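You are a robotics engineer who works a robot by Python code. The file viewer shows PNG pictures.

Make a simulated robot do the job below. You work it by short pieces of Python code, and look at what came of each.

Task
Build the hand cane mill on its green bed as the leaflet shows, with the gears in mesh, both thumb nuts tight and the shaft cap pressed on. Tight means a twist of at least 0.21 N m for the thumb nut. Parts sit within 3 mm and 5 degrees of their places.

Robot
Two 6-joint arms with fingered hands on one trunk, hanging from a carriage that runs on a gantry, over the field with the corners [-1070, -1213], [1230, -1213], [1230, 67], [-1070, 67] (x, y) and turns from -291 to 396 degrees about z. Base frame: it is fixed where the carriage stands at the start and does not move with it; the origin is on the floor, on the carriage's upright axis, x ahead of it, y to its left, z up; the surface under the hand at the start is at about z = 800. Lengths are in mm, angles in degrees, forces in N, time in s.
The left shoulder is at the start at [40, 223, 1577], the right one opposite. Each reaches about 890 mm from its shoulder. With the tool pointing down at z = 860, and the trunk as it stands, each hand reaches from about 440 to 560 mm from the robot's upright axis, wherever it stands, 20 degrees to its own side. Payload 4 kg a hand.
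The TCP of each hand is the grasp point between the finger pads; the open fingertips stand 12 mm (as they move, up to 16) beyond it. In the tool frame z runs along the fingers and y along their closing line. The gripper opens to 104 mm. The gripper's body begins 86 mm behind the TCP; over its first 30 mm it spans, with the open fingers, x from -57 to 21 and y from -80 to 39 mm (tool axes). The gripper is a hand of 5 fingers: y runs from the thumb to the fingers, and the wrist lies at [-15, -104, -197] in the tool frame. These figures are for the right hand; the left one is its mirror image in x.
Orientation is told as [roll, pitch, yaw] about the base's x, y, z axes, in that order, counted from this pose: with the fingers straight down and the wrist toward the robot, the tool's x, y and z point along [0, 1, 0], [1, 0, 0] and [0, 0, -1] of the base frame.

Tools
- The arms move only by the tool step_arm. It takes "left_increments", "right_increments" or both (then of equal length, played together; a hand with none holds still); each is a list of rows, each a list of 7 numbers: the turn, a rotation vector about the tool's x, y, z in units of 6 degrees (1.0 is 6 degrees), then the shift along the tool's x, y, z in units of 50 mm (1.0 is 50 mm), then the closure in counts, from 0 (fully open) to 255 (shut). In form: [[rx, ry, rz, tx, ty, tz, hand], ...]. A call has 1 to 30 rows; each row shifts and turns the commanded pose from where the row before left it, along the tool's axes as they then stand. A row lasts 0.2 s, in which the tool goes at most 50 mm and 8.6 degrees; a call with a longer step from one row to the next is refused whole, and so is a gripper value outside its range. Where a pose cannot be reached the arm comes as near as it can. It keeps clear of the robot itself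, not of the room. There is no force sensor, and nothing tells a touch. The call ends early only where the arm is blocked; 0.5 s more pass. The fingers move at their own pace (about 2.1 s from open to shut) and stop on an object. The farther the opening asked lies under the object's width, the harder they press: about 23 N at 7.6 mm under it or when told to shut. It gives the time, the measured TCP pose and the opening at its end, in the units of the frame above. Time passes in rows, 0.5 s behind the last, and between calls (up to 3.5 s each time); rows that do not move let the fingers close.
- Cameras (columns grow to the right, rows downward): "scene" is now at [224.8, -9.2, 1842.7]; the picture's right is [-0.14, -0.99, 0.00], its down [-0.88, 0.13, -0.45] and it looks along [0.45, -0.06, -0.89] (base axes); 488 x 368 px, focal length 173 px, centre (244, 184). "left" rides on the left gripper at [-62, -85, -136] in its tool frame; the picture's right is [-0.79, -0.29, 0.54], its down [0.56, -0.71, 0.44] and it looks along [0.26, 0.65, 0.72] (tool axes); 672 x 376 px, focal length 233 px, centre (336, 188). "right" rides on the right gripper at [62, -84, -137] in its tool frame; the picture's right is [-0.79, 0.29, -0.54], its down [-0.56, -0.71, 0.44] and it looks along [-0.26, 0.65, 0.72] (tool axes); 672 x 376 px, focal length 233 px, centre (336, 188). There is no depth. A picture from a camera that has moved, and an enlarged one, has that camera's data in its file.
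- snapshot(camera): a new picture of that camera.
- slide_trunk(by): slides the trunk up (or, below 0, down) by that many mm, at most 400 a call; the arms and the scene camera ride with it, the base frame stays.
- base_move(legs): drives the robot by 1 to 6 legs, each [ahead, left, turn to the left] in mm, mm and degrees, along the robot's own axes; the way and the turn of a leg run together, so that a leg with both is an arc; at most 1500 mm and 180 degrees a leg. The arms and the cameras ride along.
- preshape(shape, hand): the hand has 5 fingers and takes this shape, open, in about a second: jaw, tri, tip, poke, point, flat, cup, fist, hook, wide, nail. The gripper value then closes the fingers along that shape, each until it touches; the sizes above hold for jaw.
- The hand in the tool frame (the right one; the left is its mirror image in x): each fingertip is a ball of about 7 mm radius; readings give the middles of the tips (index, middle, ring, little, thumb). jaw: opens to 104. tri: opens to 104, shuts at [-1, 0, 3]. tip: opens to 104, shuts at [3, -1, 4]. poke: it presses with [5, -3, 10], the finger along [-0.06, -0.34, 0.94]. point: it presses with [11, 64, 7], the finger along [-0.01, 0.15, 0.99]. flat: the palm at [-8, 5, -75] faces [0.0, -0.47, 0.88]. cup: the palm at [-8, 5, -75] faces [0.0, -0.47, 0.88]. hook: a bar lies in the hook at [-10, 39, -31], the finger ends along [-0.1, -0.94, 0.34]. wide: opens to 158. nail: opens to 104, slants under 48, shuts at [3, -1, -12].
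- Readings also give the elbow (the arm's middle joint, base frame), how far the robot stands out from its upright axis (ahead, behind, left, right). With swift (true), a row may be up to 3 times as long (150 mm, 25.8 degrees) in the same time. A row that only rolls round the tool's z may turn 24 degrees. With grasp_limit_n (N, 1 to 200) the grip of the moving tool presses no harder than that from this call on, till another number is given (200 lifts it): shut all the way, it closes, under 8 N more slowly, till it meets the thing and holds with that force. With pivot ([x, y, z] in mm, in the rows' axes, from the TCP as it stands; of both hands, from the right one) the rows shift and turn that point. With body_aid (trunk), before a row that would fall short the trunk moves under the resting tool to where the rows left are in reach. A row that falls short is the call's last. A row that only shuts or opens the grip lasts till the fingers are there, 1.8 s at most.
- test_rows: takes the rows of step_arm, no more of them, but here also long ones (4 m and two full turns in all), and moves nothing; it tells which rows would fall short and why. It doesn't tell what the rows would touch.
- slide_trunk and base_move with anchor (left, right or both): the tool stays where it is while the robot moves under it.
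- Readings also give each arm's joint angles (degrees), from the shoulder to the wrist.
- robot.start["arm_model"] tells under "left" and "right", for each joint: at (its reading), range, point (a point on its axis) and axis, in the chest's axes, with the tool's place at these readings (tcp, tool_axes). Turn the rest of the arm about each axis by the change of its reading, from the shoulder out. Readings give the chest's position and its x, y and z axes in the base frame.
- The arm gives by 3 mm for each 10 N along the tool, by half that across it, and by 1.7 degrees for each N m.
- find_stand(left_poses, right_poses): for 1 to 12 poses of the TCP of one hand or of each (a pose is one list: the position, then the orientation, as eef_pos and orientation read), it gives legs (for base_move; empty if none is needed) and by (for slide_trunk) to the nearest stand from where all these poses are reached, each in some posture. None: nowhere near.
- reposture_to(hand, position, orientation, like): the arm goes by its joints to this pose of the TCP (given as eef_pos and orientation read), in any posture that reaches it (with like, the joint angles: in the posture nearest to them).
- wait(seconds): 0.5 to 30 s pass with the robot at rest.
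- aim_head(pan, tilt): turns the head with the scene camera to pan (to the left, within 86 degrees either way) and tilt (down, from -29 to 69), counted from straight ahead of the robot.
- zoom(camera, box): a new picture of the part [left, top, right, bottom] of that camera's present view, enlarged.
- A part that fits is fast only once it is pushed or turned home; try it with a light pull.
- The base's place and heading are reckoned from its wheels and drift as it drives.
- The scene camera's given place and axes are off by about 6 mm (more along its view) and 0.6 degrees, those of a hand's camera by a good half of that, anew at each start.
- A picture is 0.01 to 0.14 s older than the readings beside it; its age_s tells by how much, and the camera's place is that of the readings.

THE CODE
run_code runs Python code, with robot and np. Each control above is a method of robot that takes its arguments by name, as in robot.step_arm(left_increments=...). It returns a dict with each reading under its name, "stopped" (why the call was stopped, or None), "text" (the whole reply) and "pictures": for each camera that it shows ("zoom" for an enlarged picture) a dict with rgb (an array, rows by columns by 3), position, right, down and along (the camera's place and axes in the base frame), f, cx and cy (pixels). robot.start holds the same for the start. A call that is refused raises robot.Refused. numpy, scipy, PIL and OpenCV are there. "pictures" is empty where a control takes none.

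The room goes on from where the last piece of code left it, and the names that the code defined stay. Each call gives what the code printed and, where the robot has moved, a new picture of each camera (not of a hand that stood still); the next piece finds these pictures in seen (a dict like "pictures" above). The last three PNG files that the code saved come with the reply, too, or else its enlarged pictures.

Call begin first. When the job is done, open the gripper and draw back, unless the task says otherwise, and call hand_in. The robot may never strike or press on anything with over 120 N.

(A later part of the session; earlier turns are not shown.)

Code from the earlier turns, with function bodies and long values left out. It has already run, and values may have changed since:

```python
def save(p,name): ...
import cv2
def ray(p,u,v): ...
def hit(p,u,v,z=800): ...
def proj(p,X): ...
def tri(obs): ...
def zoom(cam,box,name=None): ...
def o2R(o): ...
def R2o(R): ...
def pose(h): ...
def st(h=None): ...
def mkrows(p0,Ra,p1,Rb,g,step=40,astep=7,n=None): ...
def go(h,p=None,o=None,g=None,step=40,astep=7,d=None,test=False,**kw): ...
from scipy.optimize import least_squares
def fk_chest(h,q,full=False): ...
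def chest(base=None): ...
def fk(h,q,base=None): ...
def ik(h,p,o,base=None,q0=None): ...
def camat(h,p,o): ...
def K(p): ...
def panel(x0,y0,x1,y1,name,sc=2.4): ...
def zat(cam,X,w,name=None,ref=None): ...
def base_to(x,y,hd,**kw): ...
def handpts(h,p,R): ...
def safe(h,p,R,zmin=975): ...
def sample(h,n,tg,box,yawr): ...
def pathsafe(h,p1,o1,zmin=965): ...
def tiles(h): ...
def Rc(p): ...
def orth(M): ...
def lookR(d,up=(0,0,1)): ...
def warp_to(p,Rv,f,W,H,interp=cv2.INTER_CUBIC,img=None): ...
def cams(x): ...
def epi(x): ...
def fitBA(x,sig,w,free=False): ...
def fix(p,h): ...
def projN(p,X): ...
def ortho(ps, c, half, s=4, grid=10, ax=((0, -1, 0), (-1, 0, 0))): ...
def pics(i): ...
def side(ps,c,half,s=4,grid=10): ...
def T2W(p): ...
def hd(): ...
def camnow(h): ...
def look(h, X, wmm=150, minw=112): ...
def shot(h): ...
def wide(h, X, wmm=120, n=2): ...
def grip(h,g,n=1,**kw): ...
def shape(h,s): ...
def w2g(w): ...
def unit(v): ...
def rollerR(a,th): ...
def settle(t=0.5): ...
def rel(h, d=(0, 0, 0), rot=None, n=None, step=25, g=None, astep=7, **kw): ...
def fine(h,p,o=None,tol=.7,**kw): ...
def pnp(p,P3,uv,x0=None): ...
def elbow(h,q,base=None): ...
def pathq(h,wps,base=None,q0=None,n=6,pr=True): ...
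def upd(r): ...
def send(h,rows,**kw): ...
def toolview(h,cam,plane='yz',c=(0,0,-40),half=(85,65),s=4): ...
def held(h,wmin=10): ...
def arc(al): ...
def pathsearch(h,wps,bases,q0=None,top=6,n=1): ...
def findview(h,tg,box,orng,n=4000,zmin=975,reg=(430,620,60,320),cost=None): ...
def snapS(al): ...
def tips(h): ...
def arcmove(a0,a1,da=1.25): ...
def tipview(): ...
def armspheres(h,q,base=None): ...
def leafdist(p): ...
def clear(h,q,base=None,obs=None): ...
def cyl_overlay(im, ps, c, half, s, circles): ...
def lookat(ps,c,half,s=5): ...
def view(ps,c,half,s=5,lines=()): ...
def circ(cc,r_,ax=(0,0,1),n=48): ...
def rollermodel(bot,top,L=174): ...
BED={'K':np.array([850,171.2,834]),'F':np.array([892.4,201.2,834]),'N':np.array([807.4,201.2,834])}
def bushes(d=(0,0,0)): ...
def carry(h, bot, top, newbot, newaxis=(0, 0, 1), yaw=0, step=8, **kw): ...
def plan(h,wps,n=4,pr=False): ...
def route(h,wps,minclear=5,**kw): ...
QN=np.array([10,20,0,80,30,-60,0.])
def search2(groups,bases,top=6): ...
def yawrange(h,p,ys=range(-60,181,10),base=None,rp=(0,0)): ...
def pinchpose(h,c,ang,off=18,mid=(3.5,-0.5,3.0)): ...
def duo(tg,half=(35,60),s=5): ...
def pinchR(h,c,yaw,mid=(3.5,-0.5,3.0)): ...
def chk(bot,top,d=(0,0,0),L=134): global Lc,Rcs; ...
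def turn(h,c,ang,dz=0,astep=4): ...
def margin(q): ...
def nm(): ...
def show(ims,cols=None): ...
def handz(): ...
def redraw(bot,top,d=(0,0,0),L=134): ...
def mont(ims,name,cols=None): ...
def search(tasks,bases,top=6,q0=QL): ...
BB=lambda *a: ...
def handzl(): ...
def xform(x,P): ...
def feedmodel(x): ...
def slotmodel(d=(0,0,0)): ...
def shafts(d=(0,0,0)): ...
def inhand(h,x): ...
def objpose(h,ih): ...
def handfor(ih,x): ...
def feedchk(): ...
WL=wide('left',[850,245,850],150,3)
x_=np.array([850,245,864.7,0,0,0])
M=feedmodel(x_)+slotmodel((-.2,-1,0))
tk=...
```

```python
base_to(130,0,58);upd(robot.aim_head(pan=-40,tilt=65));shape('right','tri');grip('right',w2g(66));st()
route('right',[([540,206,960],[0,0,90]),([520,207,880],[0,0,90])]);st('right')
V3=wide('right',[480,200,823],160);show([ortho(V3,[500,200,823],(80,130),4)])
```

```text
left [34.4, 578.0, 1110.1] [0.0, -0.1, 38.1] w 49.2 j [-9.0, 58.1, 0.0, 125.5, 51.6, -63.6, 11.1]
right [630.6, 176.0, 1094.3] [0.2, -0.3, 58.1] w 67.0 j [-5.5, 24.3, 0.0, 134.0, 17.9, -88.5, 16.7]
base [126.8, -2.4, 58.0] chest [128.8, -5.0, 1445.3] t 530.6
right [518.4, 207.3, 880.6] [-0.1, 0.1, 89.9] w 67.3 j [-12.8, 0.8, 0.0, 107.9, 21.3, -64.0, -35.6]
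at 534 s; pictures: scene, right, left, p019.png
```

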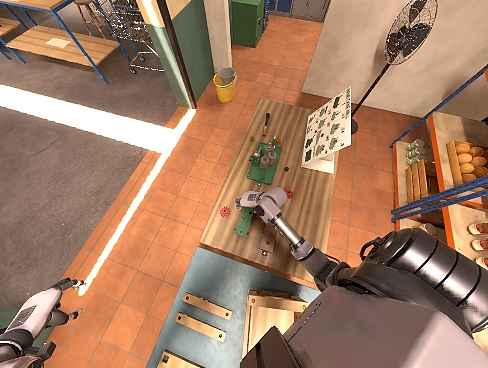

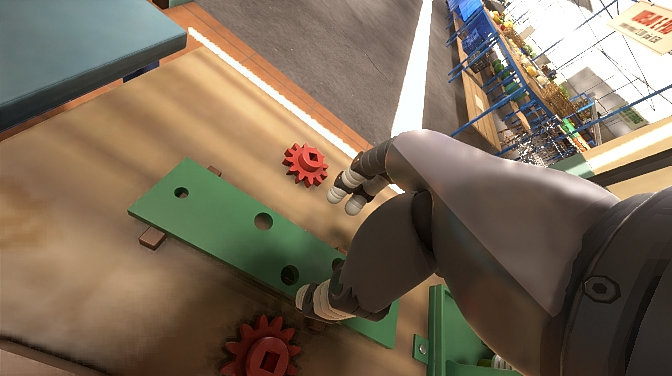

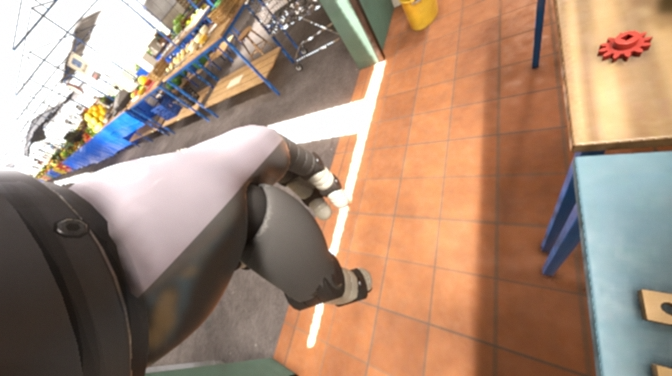

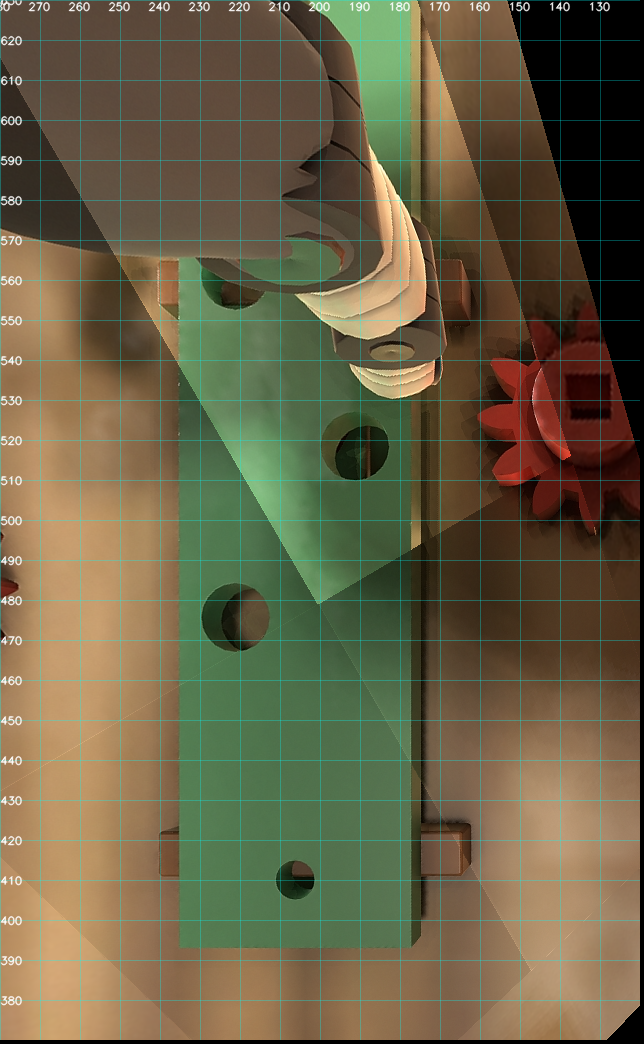

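```python
go('right',[517.3,207,840],[0,0,90],step=15);go('right',[517.3,207,821.5],[0,0,90],step=6);settle();st('right')
grip('right',255,2);tips('right');rel('right',(0,0,25),step=5);settle();st('right');tips('right')
tg=np.array([850,186,930.]);b=findview('left',tg,([300,400,1000],[560,600,1100]),([-20,-55,-50],[30,-10,20]),2500,reg=(430,600,100,280),cost=lambda p,o,c:np.linalg.norm(c['position']-tg)/10);print(b)
Zp=shot('right');show([cv2.resize(Zp['rgb'][90:376,80:480],None,fx=3,fy=3,interpolation=cv2.INTER_CUBIC)])
```

```text
right [518.7, 207.4, 820.6] [0.1, -0.4, 89.8] w 67.3 j [-11.4, 0.8, 0.0, 95.9, 24.3, -53.9, -40.6]
  tips [7.5, 31.9, 4.4] [-10.1, 31.8, 3.9] [0.4, -35.8, 2.9] w 47.6
right [518.2, 206.9, 846.1] [0.2, -0.2, 90.0] w 46.8 j [-12.3, 0.9, 0.0, 101.2, 23.2, -58.1, -38.4]
  tips [7.5, 31.9, 4.4] [-10.3, 32.8, 4.9] [0.4, -35.8, 2.9] w 46.8
(np.float64(54.75646246187394), array([ 428.,  526., 1045.]), array([ 23., -53., -28.]), array([  26.,    2.,    0.,   67.,   92.,  -69., -101.]), array([ 259.,  491., 1039.]))
at 540 s; pictures: scene, right, p020.png
```

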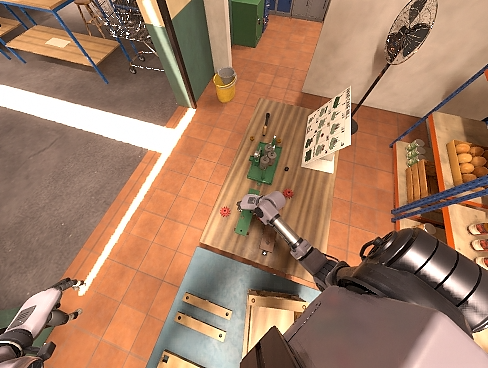

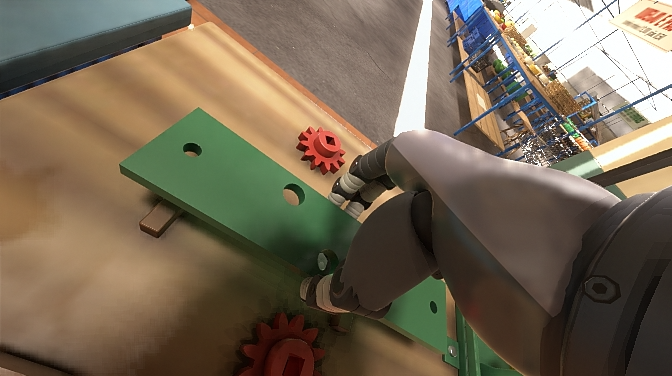

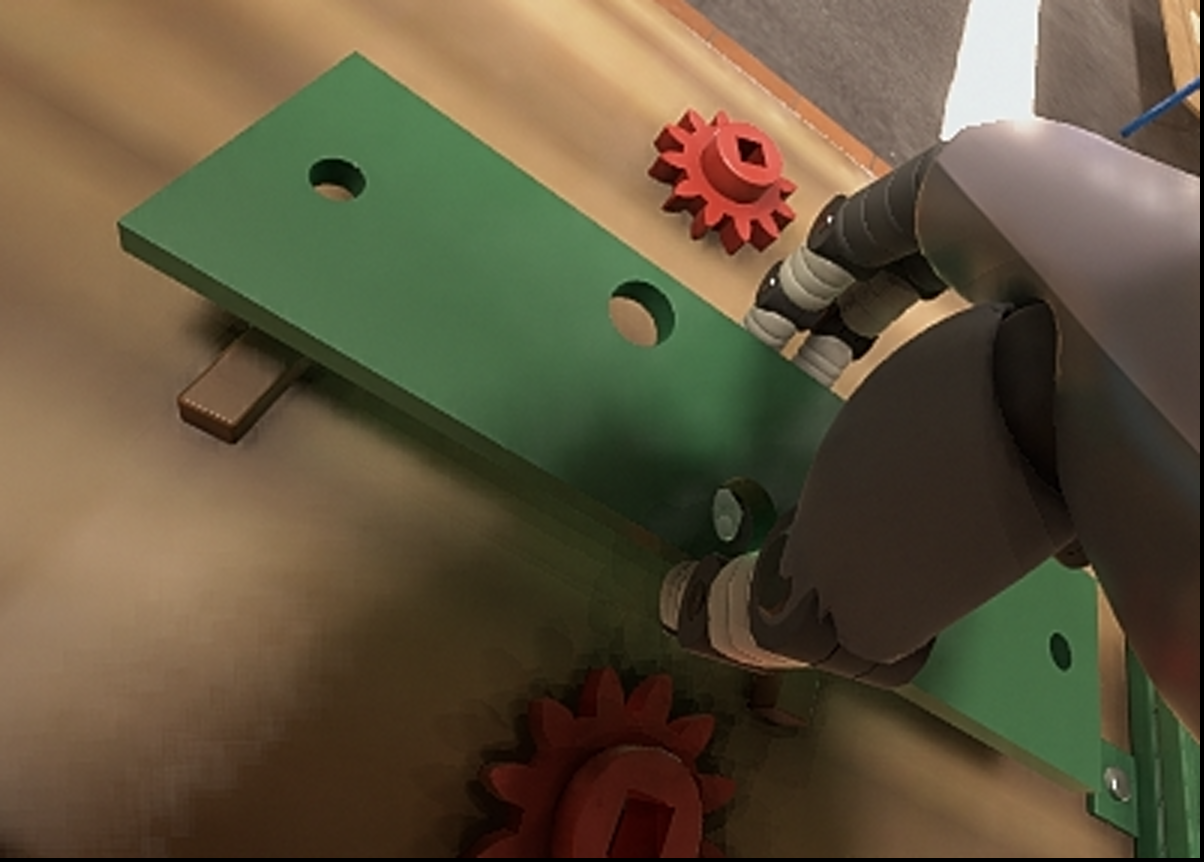

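```python
TPP=np.array([[-108,0,0],[-42.5,15,0],[108,0,0],[-125,-29,0],[-125,29,0]])
xt,e=pnp(Zp,TPP,np.array([[337,178],[642,313],[1060,651],[119,222],[356,52]])/3+[80,90],[518,207,848,0,0,0]);print(xt,e)
IH=inhand('right',xt)
P,R=handfor(IH,np.array([850,186.4,1020,0,0,0]));print(P,R2o(R))
P1,_=handfor(IH,np.array([570,200,1020,0,0,0]))
route('right',[(P1,R),(P,R)],step=12);tips('right')
go('left',[300,560,1100],[10,-30,0]);route('left',[(b[1],b[2])]);st()
def topmodel(x):
    o=np.array([[-125,-29,0],[125,-29,0],[125,29,0],[-125,29,0],[-125,-29,0.]])
    return [xform(x,o),xform(x,o-[0,0,10])]+[xform(x,circ(c,r_)) for c,r_ in [((-108,0,0),4.75),((108,0,0),4.75),((0,-15,0),8.5),((42.5,15,0),8.5),((-42.5,15,0),8.5)]]
def pins(d=(0,0,0)): return [circ(np.array([x_,186.6,z_])+d,r_) for x_ in (742,958) for z_,r_ in [(907.5,9),(935,3.2)]]+[circ(b_+[0,0,70.5]+d,24) for b_ in BED.values()]+[circ(BED['K']+[0,0,154]+d,3)]+[circ(BED[k]+[0,0,113]+d,3.5) for k in 'FN']
def topchk(d=(0,0,0)):
    global WRt,WLt
    x_=objpose('right',IH);print(x_);M=topmodel(x_)+pins(d);c=np.array([850,186,(x_[2]+930)/2])
    WRt=wide('right',c,260,3);WLt=[look('left',c,260),look('left',c+[-70,0,0],130),look('left',c+[70,0,0],130)]
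    show([view(WRt,c,(150,90),5,M),view(WLt,c,(150,75),5,M)],1)
topchk()
```

```text
[518.25 206.48 846.9    0.15   1.72  -0.14] 0.5218898798871976
[ 849.98  186.82 1019.2 ] [-1.52 -0.05 90.15]
  tips [7.5, 31.9, 4.4] [-10.3, 32.8, 4.9] [-0.3, -35.1, 3.1] w 46.7
left [428.4, 524.0, 1043.5] [22.8, -53.1, -27.9] w 49.2 j [25.4, 1.4, 0.0, 67.9, 92.4, -68.3, -100.7]
right [852.0, 184.3, 1017.8] [-1.6, 0.2, 90.0] w 46.0 j [21.7, 40.6, 0.0, 74.7, 61.8, -71.5, -44.6]
base [126.8, -2.4, 58.0] chest [129.1, -5.1, 1445.2] t 553.6
[ 852.02  183.88 1018.6    -0.25   -0.08   -0.15]
at 554 s; pictures: scene, right, left, p021.png
```

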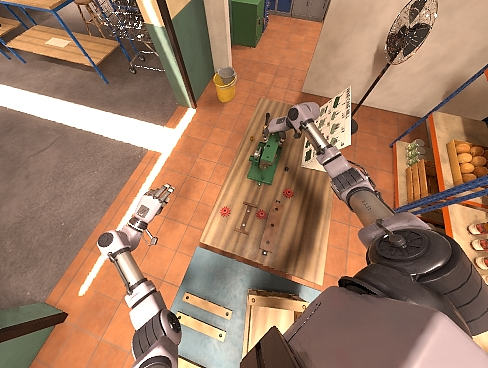

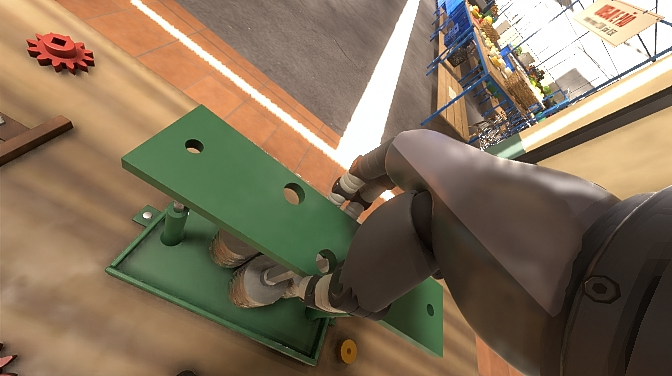

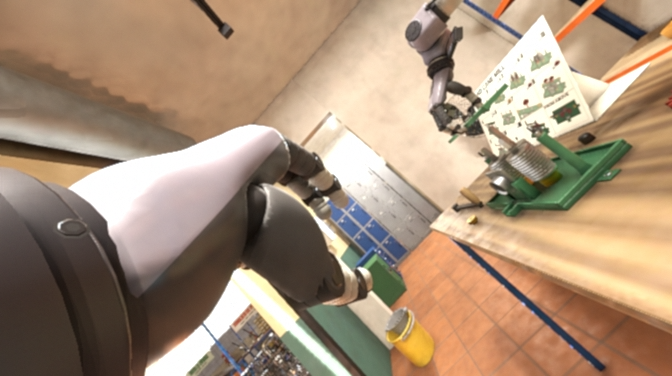

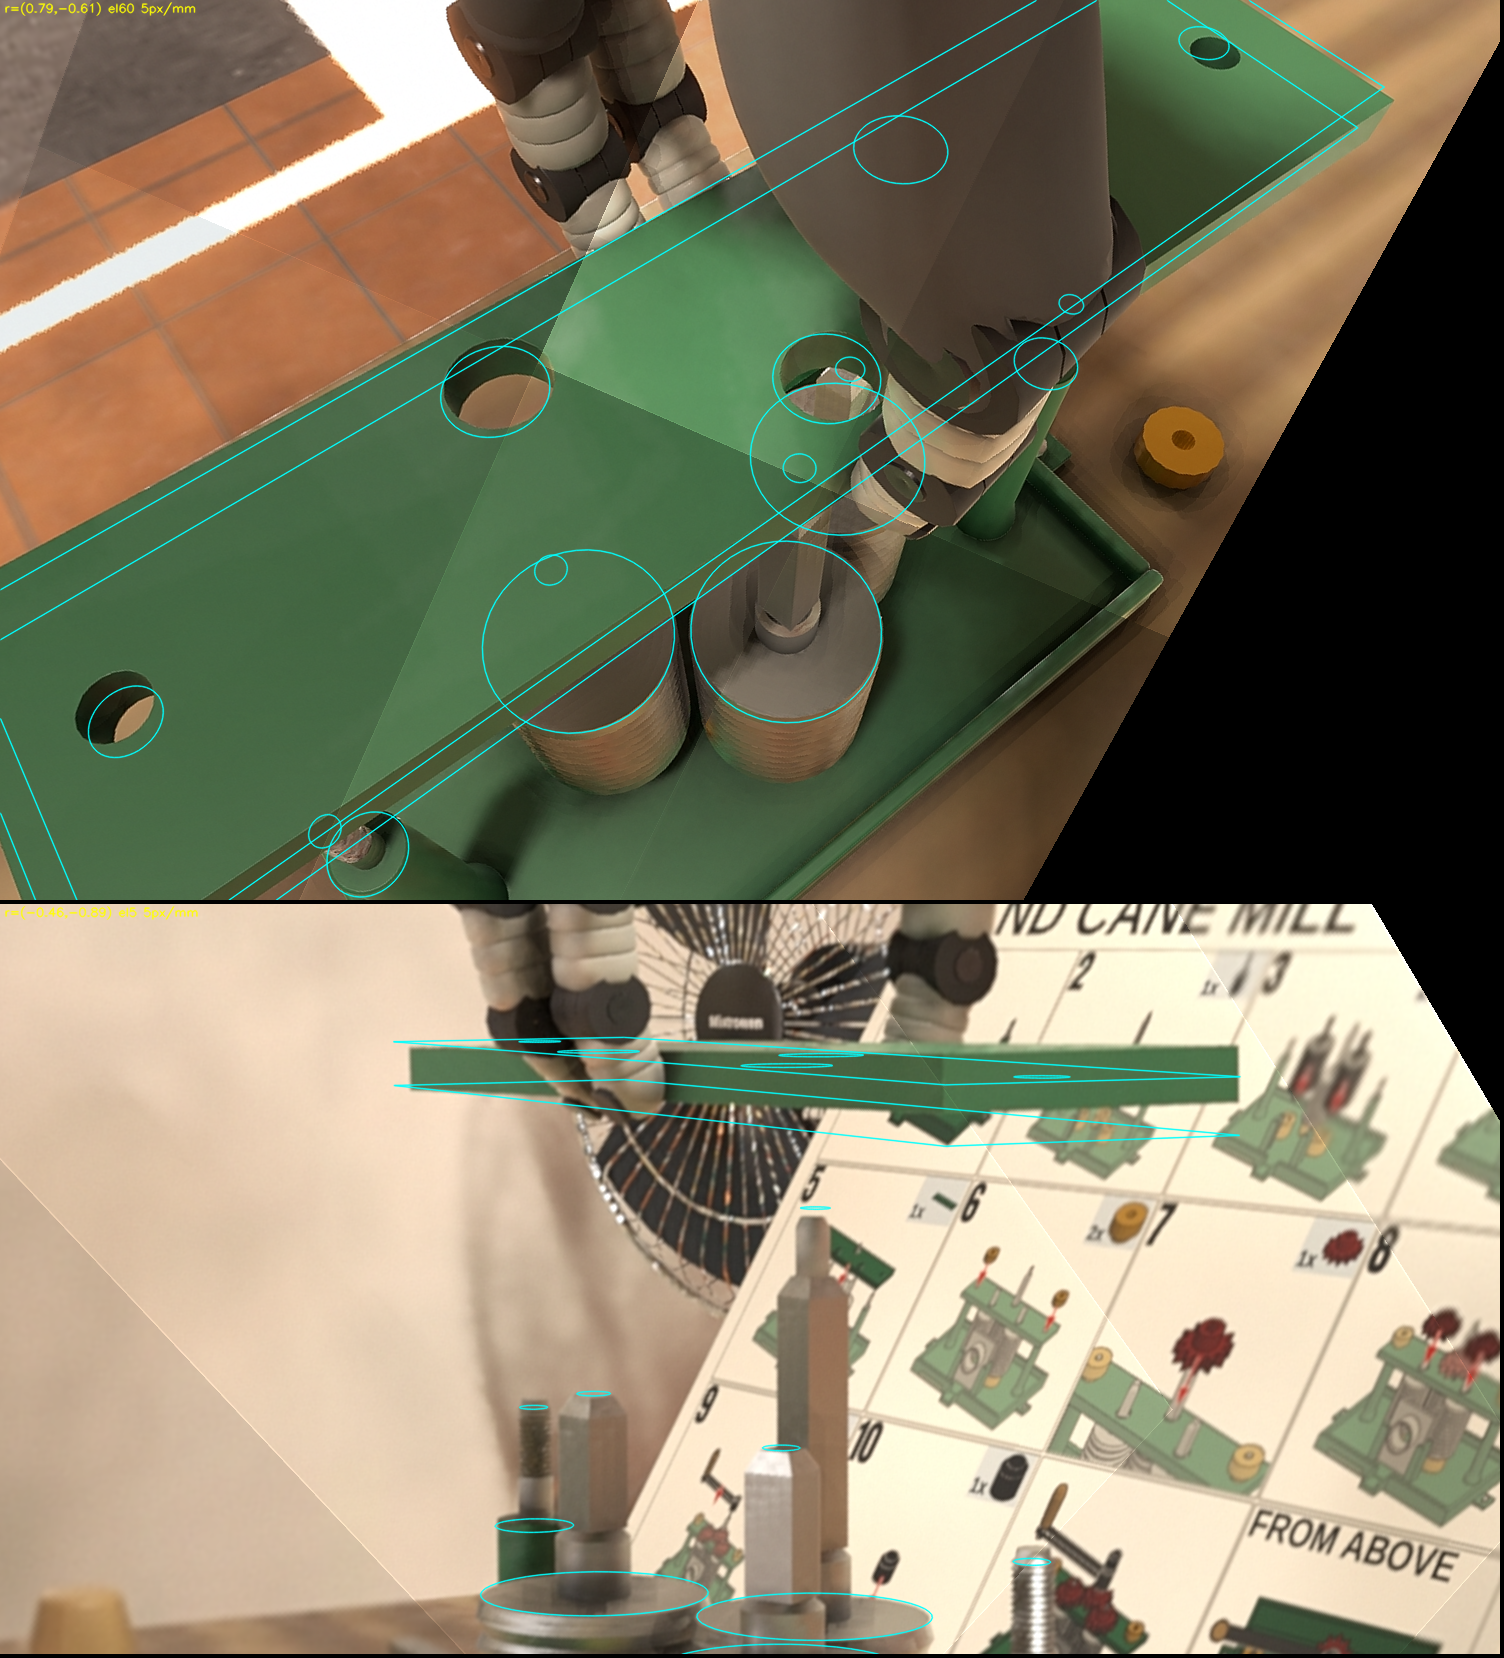

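```python
from scipy.ndimage import map_coordinates,gaussian_filter
def seg(a,b,ds=3):
    a,b=np.array(a,float),np.array(b,float);n=max(2,int(np.linalg.norm(b-a)/ds));return a+(b-a)*np.linspace(0,1,n)[:,None]
def edgefit(views,x0,rngs=(4,2.5,1.5,1.0),prior=(5,5,5,3,3,3),ret=False):
    # views: list of (pictures, list of local polylines)
    x=np.array(x0,float);cache={}
    for rg in rngs:
        obs=[]
        for ps,lines in views:
            ps=[ps] if isinstance(ps,dict) else ps
            P=np.vstack([l[:-1]/2+l[1:]/2 for l in lines]);T=np.vstack([l[1:]-l[:-1] for l in lines]);T/=np.linalg.norm(T,axis=1)[:,None]
            todo=np.ones(len(P),bool)
            for p in sorted(ps,key=lambda a:-a['f']):
                if id(p) not in cache: cache[id(p)]=gaussian_filter(p['rgb'].astype(np.float32),(.8,.8,0))
                im=cache[id(p)];W_=xform(x,P);uv=projN(p,W_);t=projN(p,xform(x,P+T*.1))-uv;t/=np.linalg.norm(t,axis=1)[:,None]+1e-9;n=np.c_[-t[:,1],t[:,0]]
                z=(W_-p['position'])@p['along'];sc_=p['f']/np.maximum(z,1);r_=np.maximum(rg*sc_,2)
                ok=todo&(z>20)&(uv[:,0]>r_)&(uv[:,0]<im.shape[1]-r_)&(uv[:,1]>r_)&(uv[:,1]<im.shape[0]-r_)
                if not ok.any(): continue
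                todo&=~ok;s=np.linspace(-1,1,41);Q=uv[ok][:,None]+n[ok][:,None]*(s[None,:,None]*r_[ok][:,None,None])
                pr=np.stack([map_coordinates(im[...,c],[Q[...,1]-.5,Q[...,0]-.5],order=1) for c in range(3)],-1)
                g=np.linalg.norm(np.gradient(pr,axis=1),axis=-1)/(r_[ok][:,None]/20);k=(g*np.exp(-s**2*.7)).argmax(1);gm=g[np.arange(len(k)),k]
                good=(k>0)&(k<40)&(gm>2.0)
                obs.append((p,P[ok][good],Q[np.arange(len(k)),k][good],n[ok][good],sc_[ok][good]))
        def res(x): return np.concatenate([((projN(p,xform(x,P))-Q)*n).sum(1)/s_ for p,P,Q,n,s_ in obs])
        sig=max(.15,rg/5)
        def f(x): e=res(x)/sig;return np.r_[np.sign(e)*np.sqrt(np.log1p(e*e)),(x-x0)/np.array(prior)]
        x=least_squares(f,x,max_nfev=20).x
    e=res(x);print('fit',x,'n',len(e),'med',round(float(np.median(np.abs(e))),2),'inl',round(float((np.abs(e)<.4).mean()),2))
    return x
TR=[seg((-125,-29,0),(-15,-29,0)),seg((-125,29,0),(-25,29,0)),seg((-125,-29,0),(-125,29,0)),seg((125,-29,0),(125,10,0)),seg((80,-29,0),(125,-29,0))]+[circ(c,r_,n=24) for c,r_ in [((-108,0,0),4.75),((108,0,0),4.75),((-42.5,15,0),8.5)]]
TL=[seg((-125,29,-10),(-25,29,-10)),seg((30,29,-10),(125,29,-10)),seg((-125,-29,-10),(-125,29,-10)),seg((-125,-29,-10),(-125,-29,0),1),seg((125,29,-10),(125,29,0),1)]
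x_=objpose('right',IH)+[0,0,2,0,1.8,0];x_=edgefit([(WRt,TR),(WLt,TL)],x_)
IH=inhand('right',x_)
def topchk(d=(0,0,0),fit=True,useL=True):
    global WRt,WLt,IH
    x_=objpose('right',IH);c=np.array([850,186,(x_[2]+930)/2])
    WRt=wide('right',c,260,3);WLt=[look('left',c,260),look('left',c+[-70,0,0],130),look('left',c+[70,0,0],130)]
    if fit: x_=edgefit([(WRt,TR)]+([(WLt,TL)] if useL else []),x_,rngs=(3,2,1.2,.8));IH=inhand('right',x_)
    M=topmodel(x_)+pins(d);show([view(WRt,c,(150,90),4.5,M),view(WLt,c,(110,60),6,M)],1)
def pins(d=(0,0,0)): return [circ(np.array([x_,186.6,z_])+d,r_) for x_ in (742,958) for z_,r_ in [(907.5,9),(937,3.2)]]+[circ(b_+[0,0,70.5]+d,24) for b_ in BED.values()]+[circ(BED['K']+[0,0,152.5]+d,3)]+[circ(BED[k]+[0,0,112.5]+d,3.5) for k in 'FN']
P,R=handfor(IH,np.array([850,186.4,1001,0,0,0]));go('right',P,R,step=6,astep=1);settle();topchk()
```

```text
fit [ 852.8   182.41 1020.66   -0.68    1.41   -0.86] n 280 med 0.19 inl 0.89
fit [ 851.7   186.11 1001.99   -0.88   -0.17    0.24] n 265 med 0.09 inl 0.87
at 556 s; pictures: scene, right, p022.png
```

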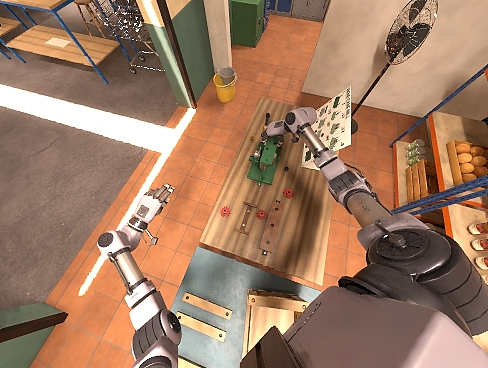

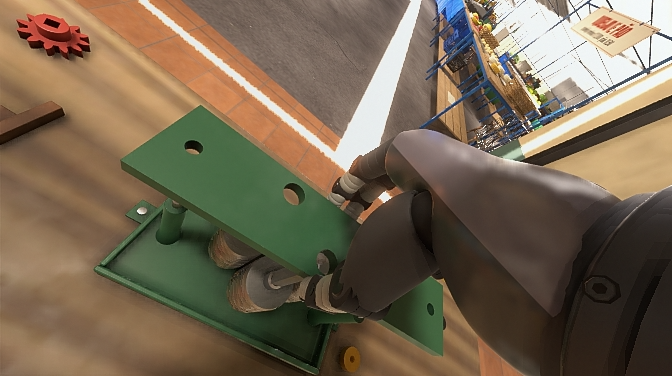

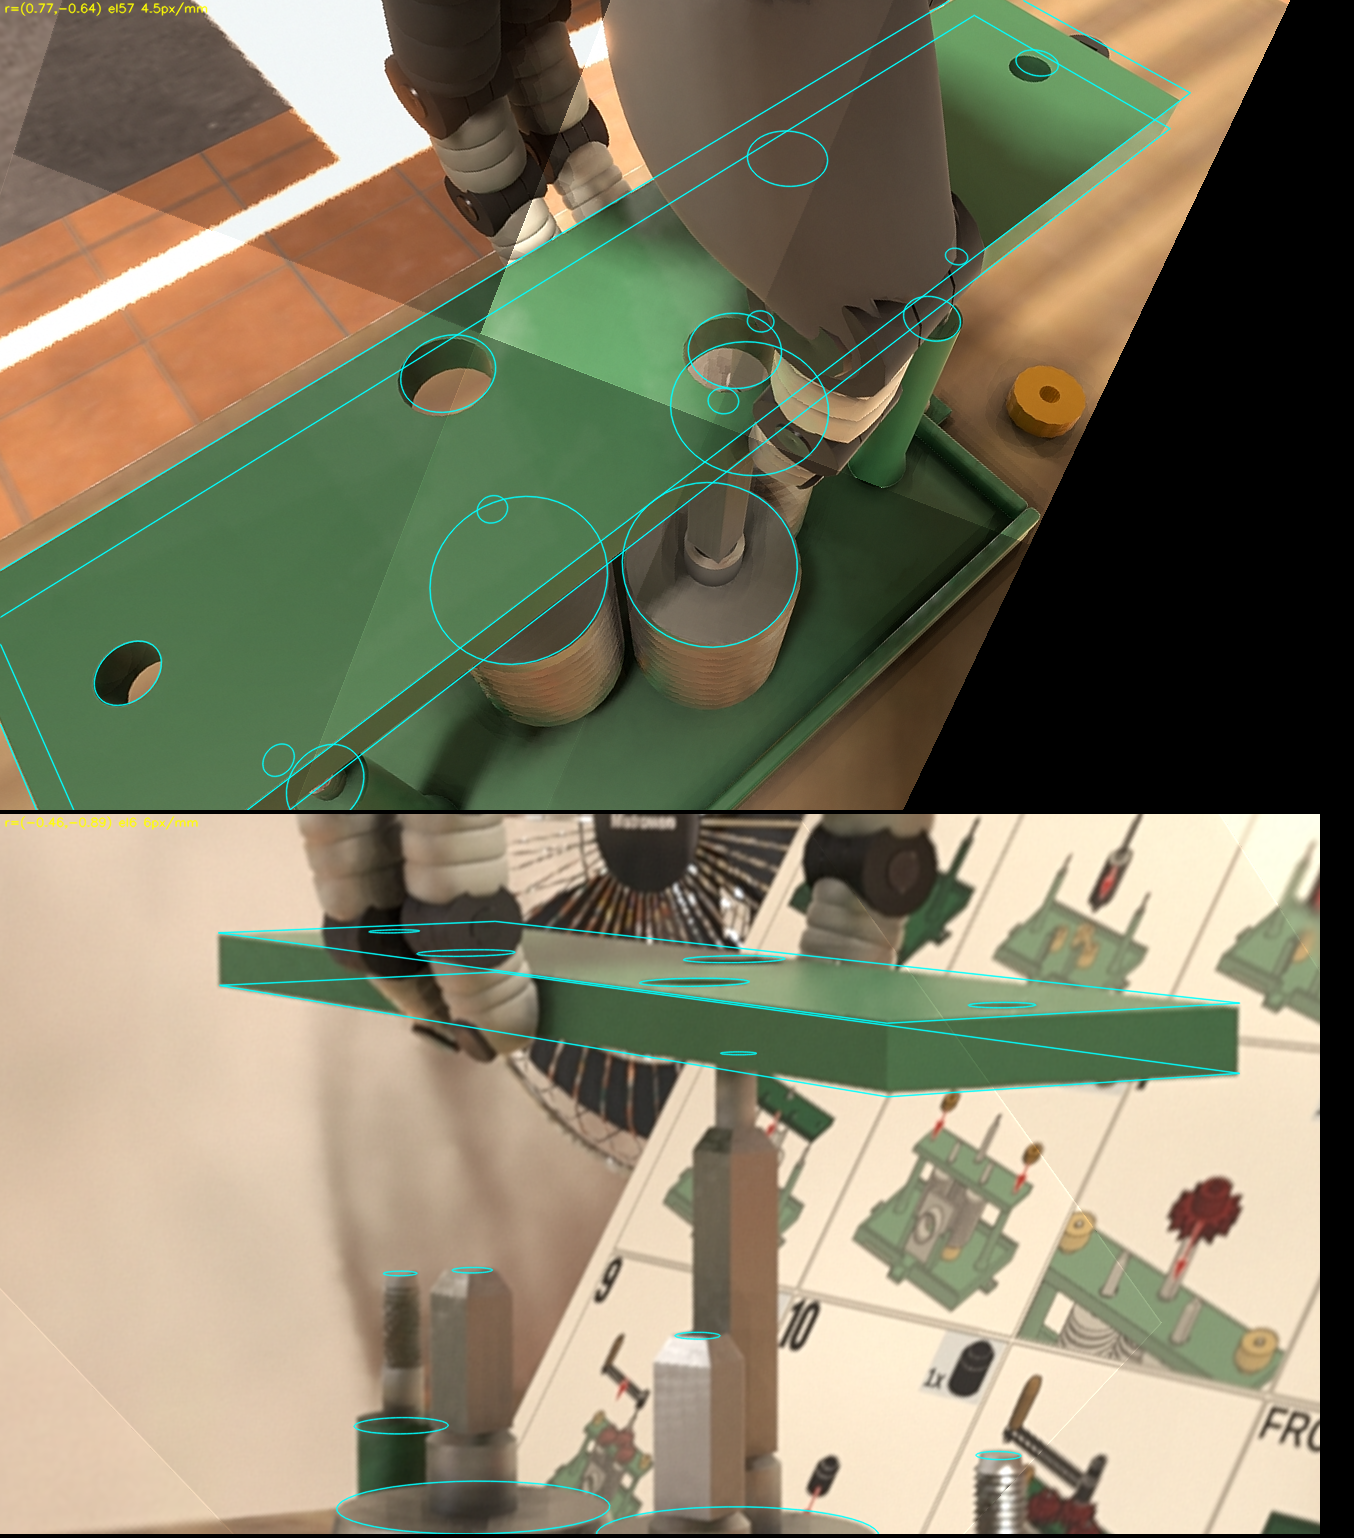

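```python
rel('right',(-1,0.3,0),rot=(0.5,0,-0.2),n=1);rel('right',(0,0,-40),step=3.5);settle();st('right');tips('right');topchk()
```

```text
right [848.3, 188.8, 959.5] [-3.1, -0.9, 91.0] w 45.7 j [22.0, 36.1, 0.0, 66.2, 60.4, -65.1, -53.3]
  tips [7.5, 31.9, 4.4] [-10.7, 32.2, 3.6] [0.4, -34.7, 3.0] w 45.7
fit [851.13 186.36 962.77  -0.51  -0.27   0.98] n 270 med 0.09 inl 0.86
at 560 s; pictures: scene, right, p023.png
```

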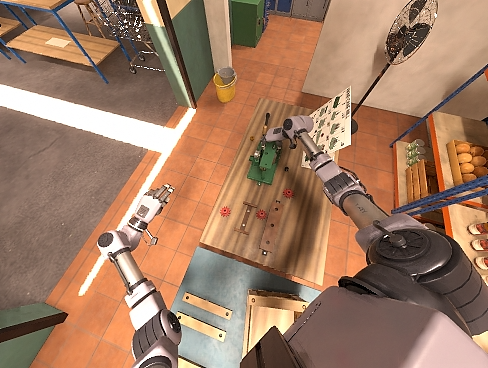

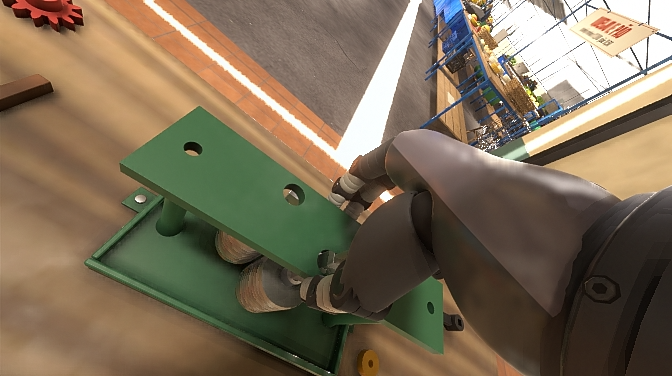

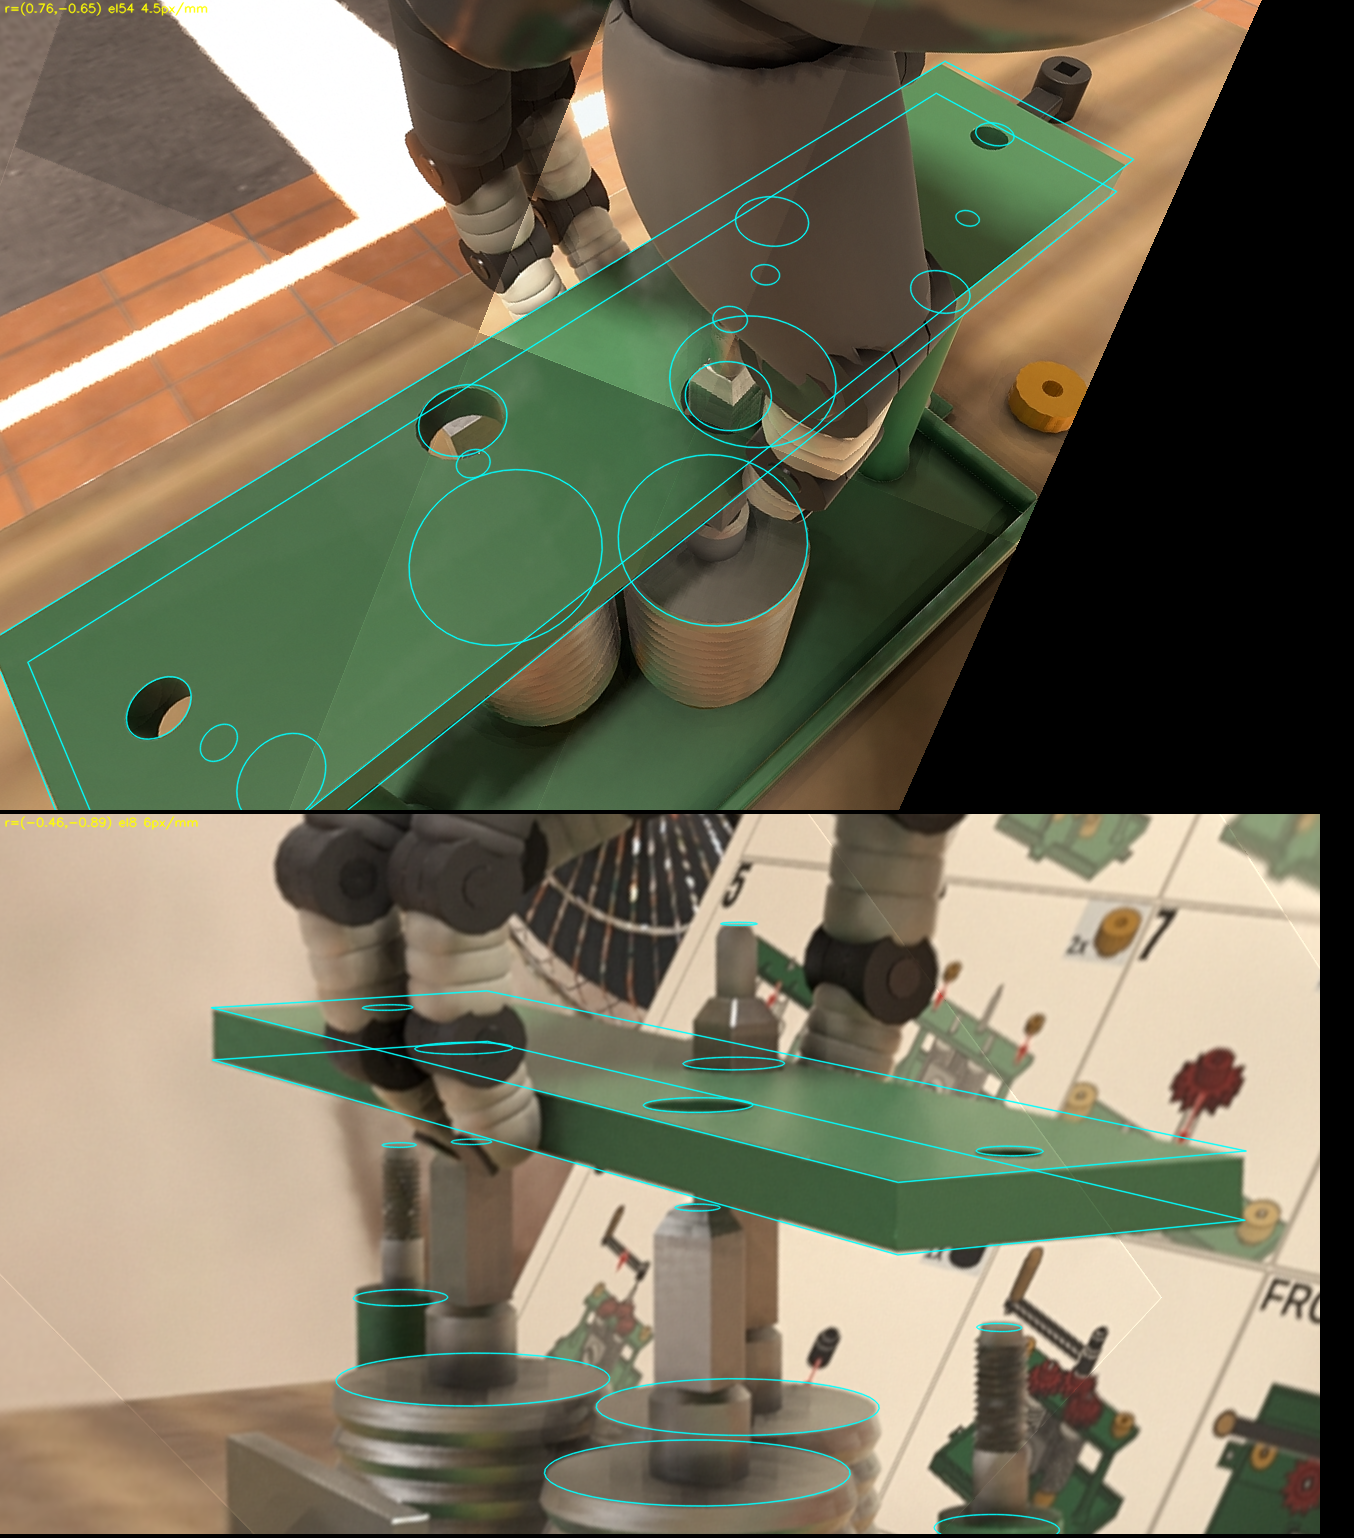

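```python
rel('right',(0,0,0),rot=(0,0.2,-0.9),n=1);rel('right',(0,0,-12),step=2.5);settle();st('right');tips('right');topchk()
```

```text
right [849.6, 188.5, 948.1] [-3.1, -0.9, 89.9] w 45.8 j [22.4, 35.2, 0.0, 63.9, 59.9, -63.5, -54.1]
  tips [7.5, 31.9, 4.4] [-10.7, 32.2, 3.6] [1.0, -35.0, 3.1] w 45.8
fit [849.65 187.74 950.68   0.8   -0.28  -0.86] n 264 med 0.12 inl 0.75
at 562 s; pictures: scene, right, p024.png
```

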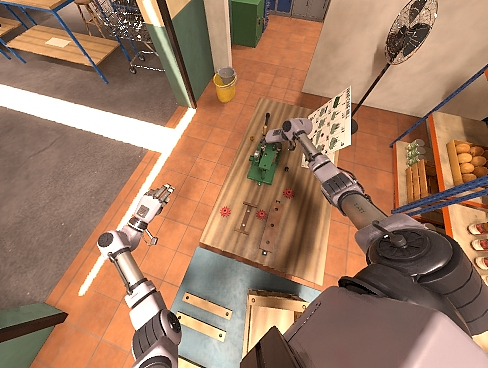

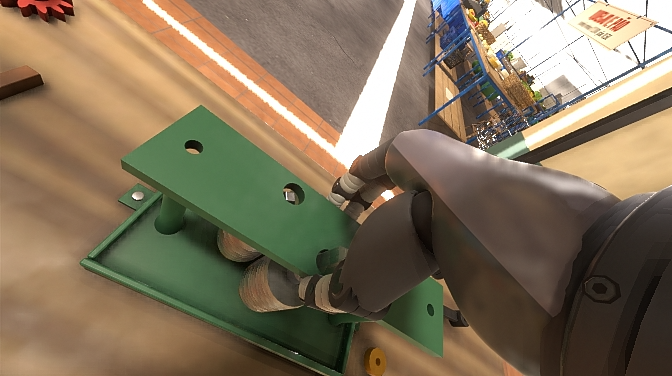

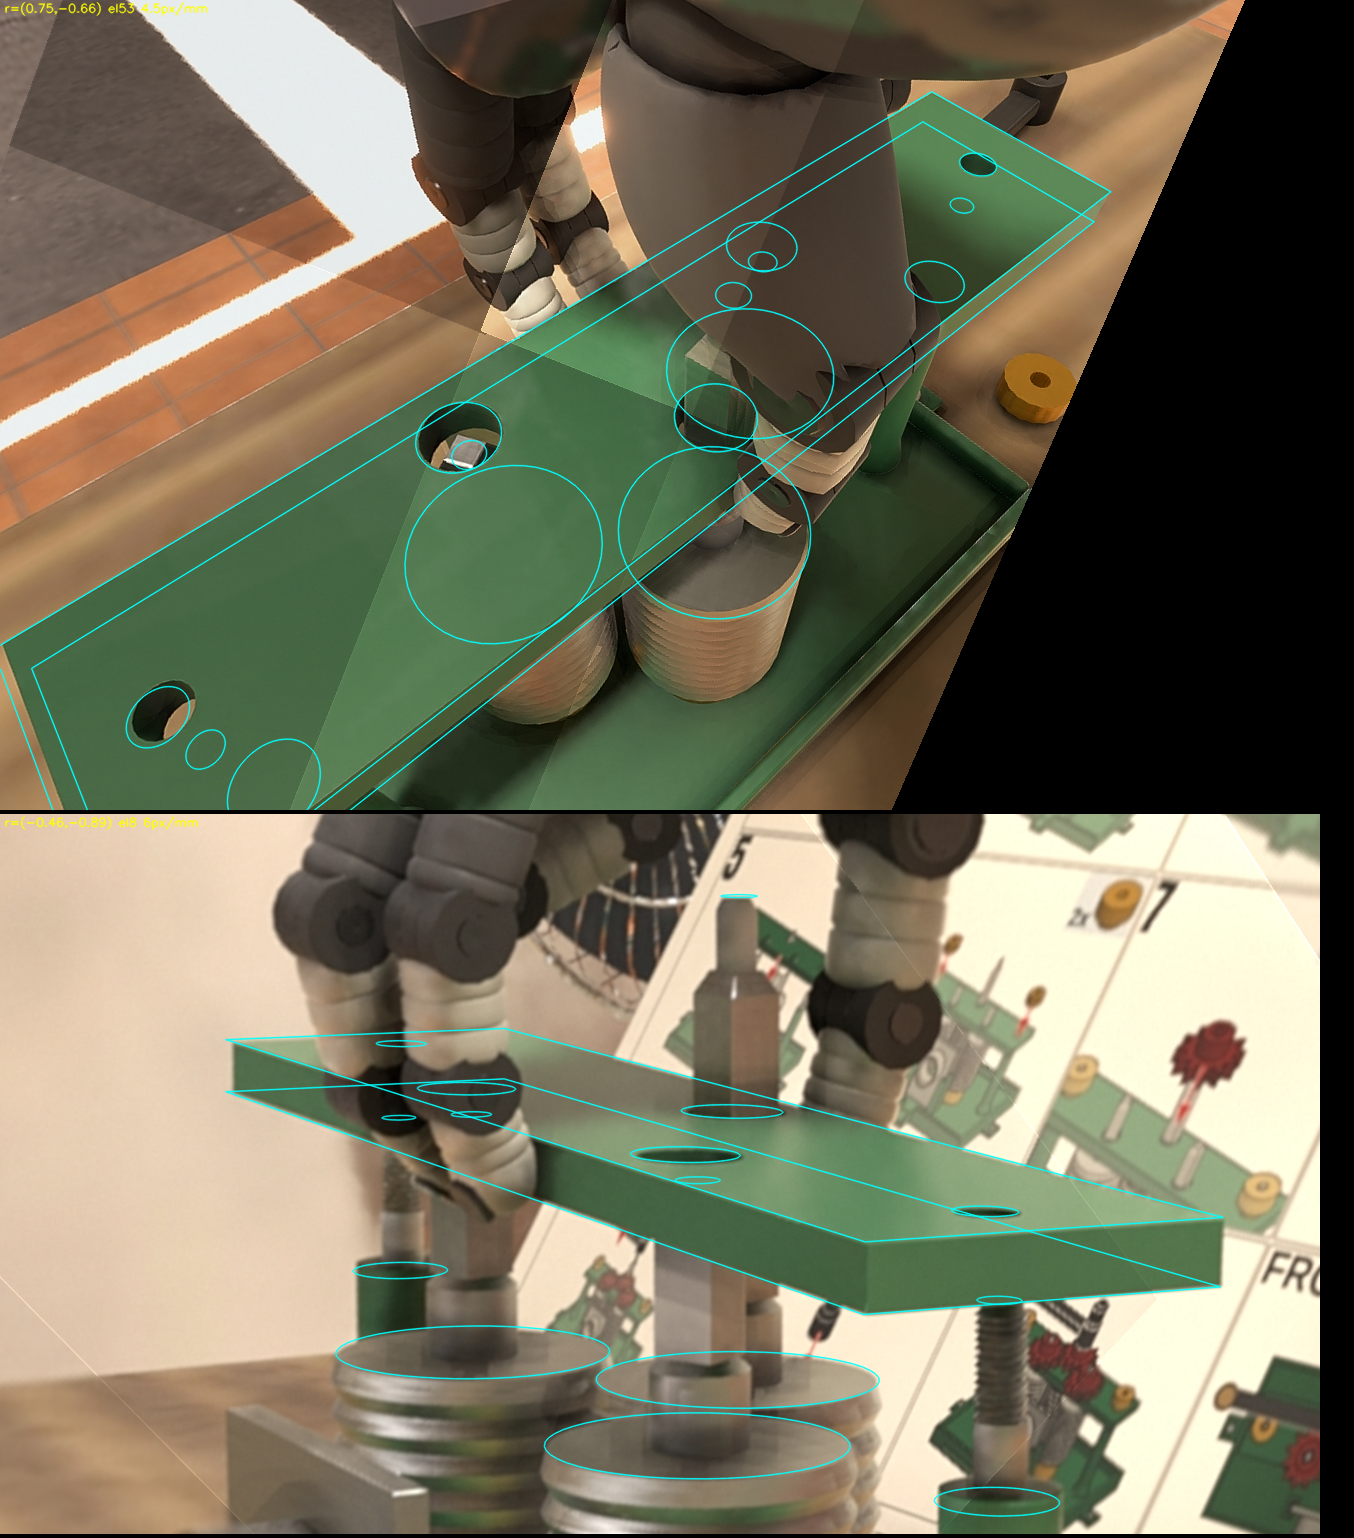

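```python
rel('right',(0.2,-0.7,-1),rot=(0,0,0.65),n=1);settle();st('right');topchk()
```

```text
right [848.2, 188.8, 946.1] [-3.0, -0.9, 90.5] w 45.9 j [22.7, 35.2, 0.0, 63.3, 60.4, -63.7, -55.1]
fit [850.77 186.94 949.14   0.85  -0.11  -0.44] n 279 med 0.14 inl 0.89
at 563 s; pictures: scene, p025.png
```

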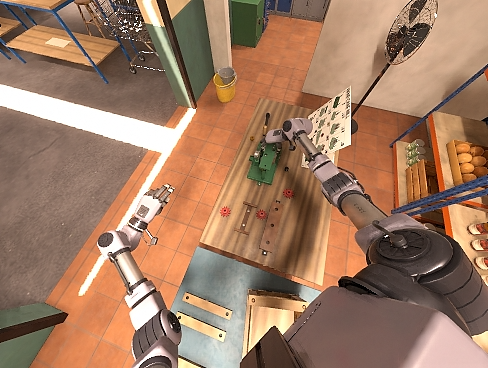

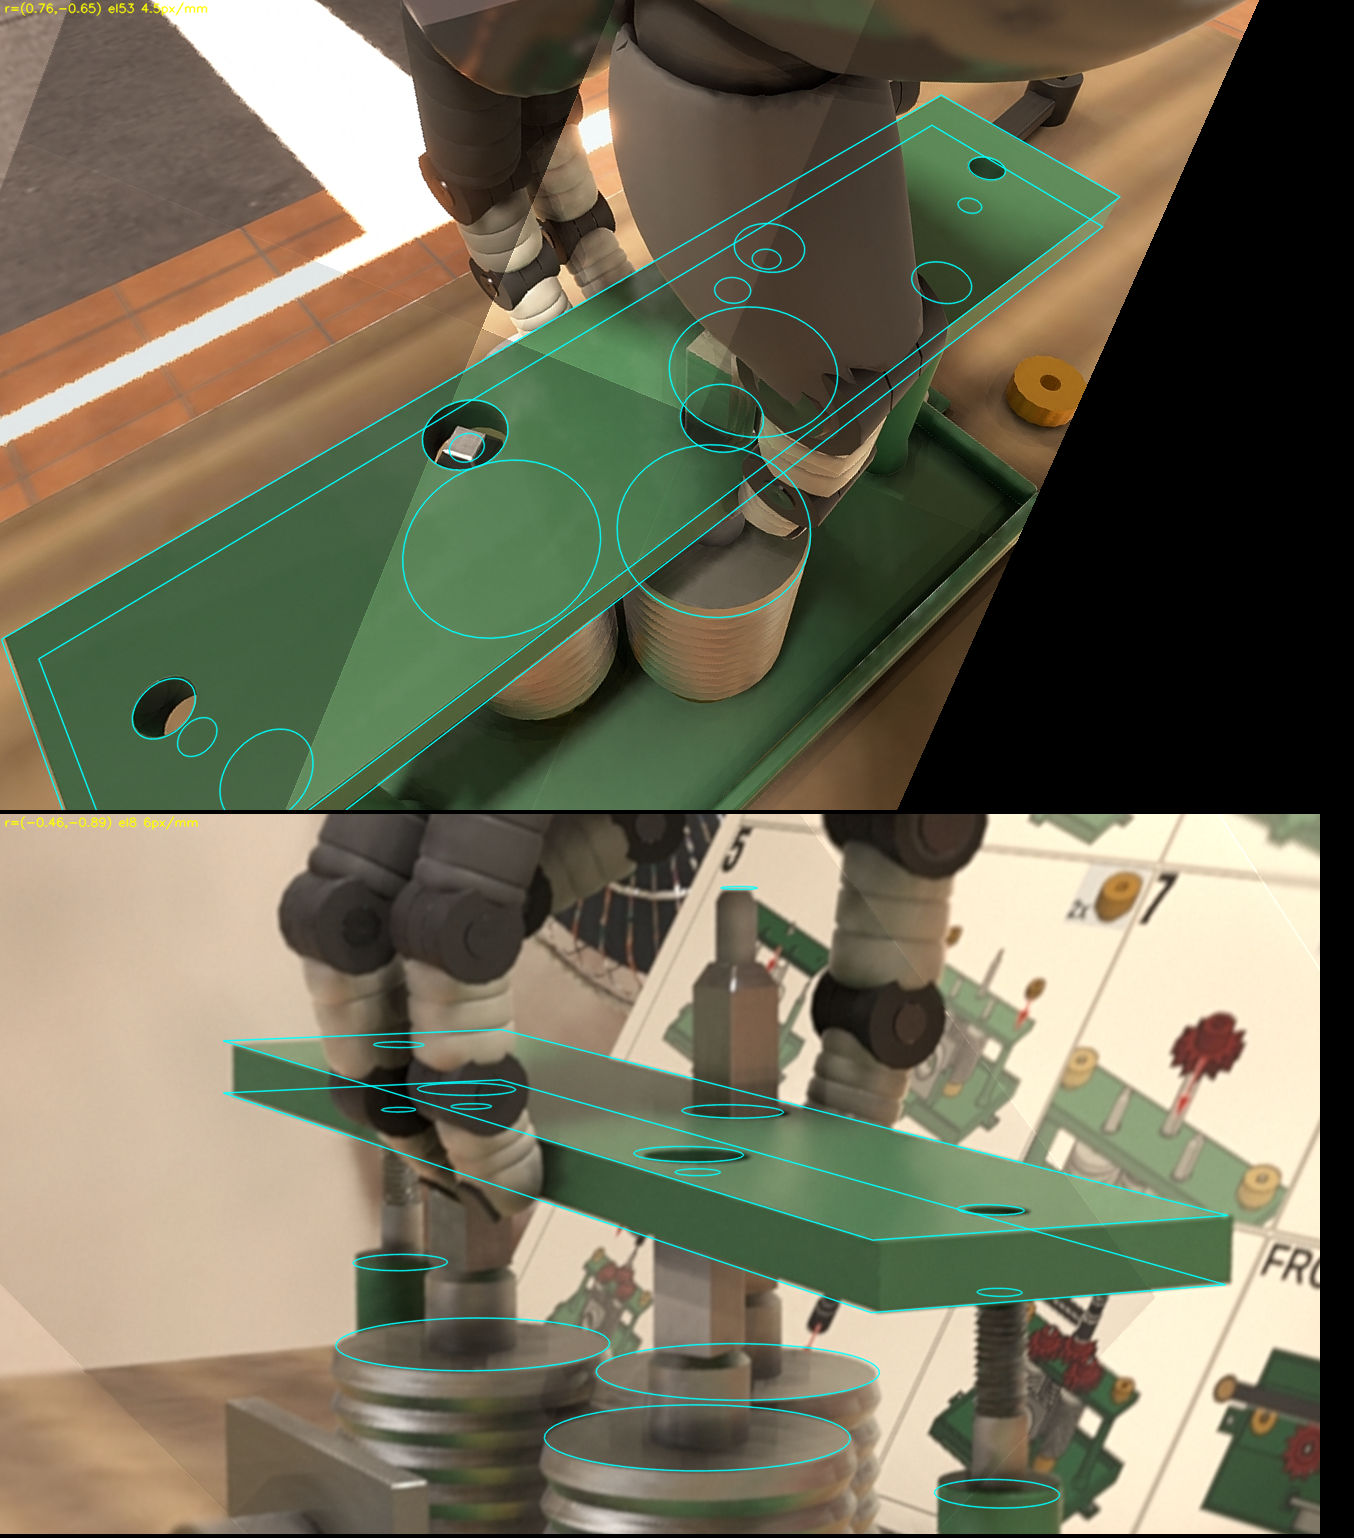

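```python
rel('right',(0,0,0),rot=(0,0,0.35),n=1);rel('right',(0,0,-14),step=2);settle();st('right');tips('right');topchk()
```

```text
right [848.0, 188.4, 933.6] [-2.9, -0.9, 90.8] w 45.8 j [24.0, 34.2, 0.0, 59.6, 60.6, -62.8, -58.2]
  tips [7.5, 31.9, 4.4] [-10.7, 32.2, 3.6] [0.1, -35.1, 2.9] w 45.8
fit [851.74 187.34 935.92  -0.15  -0.18   0.31] n 262 med 0.13 inl 0.77
at 566 s; pictures: scene, right, p026.png
```

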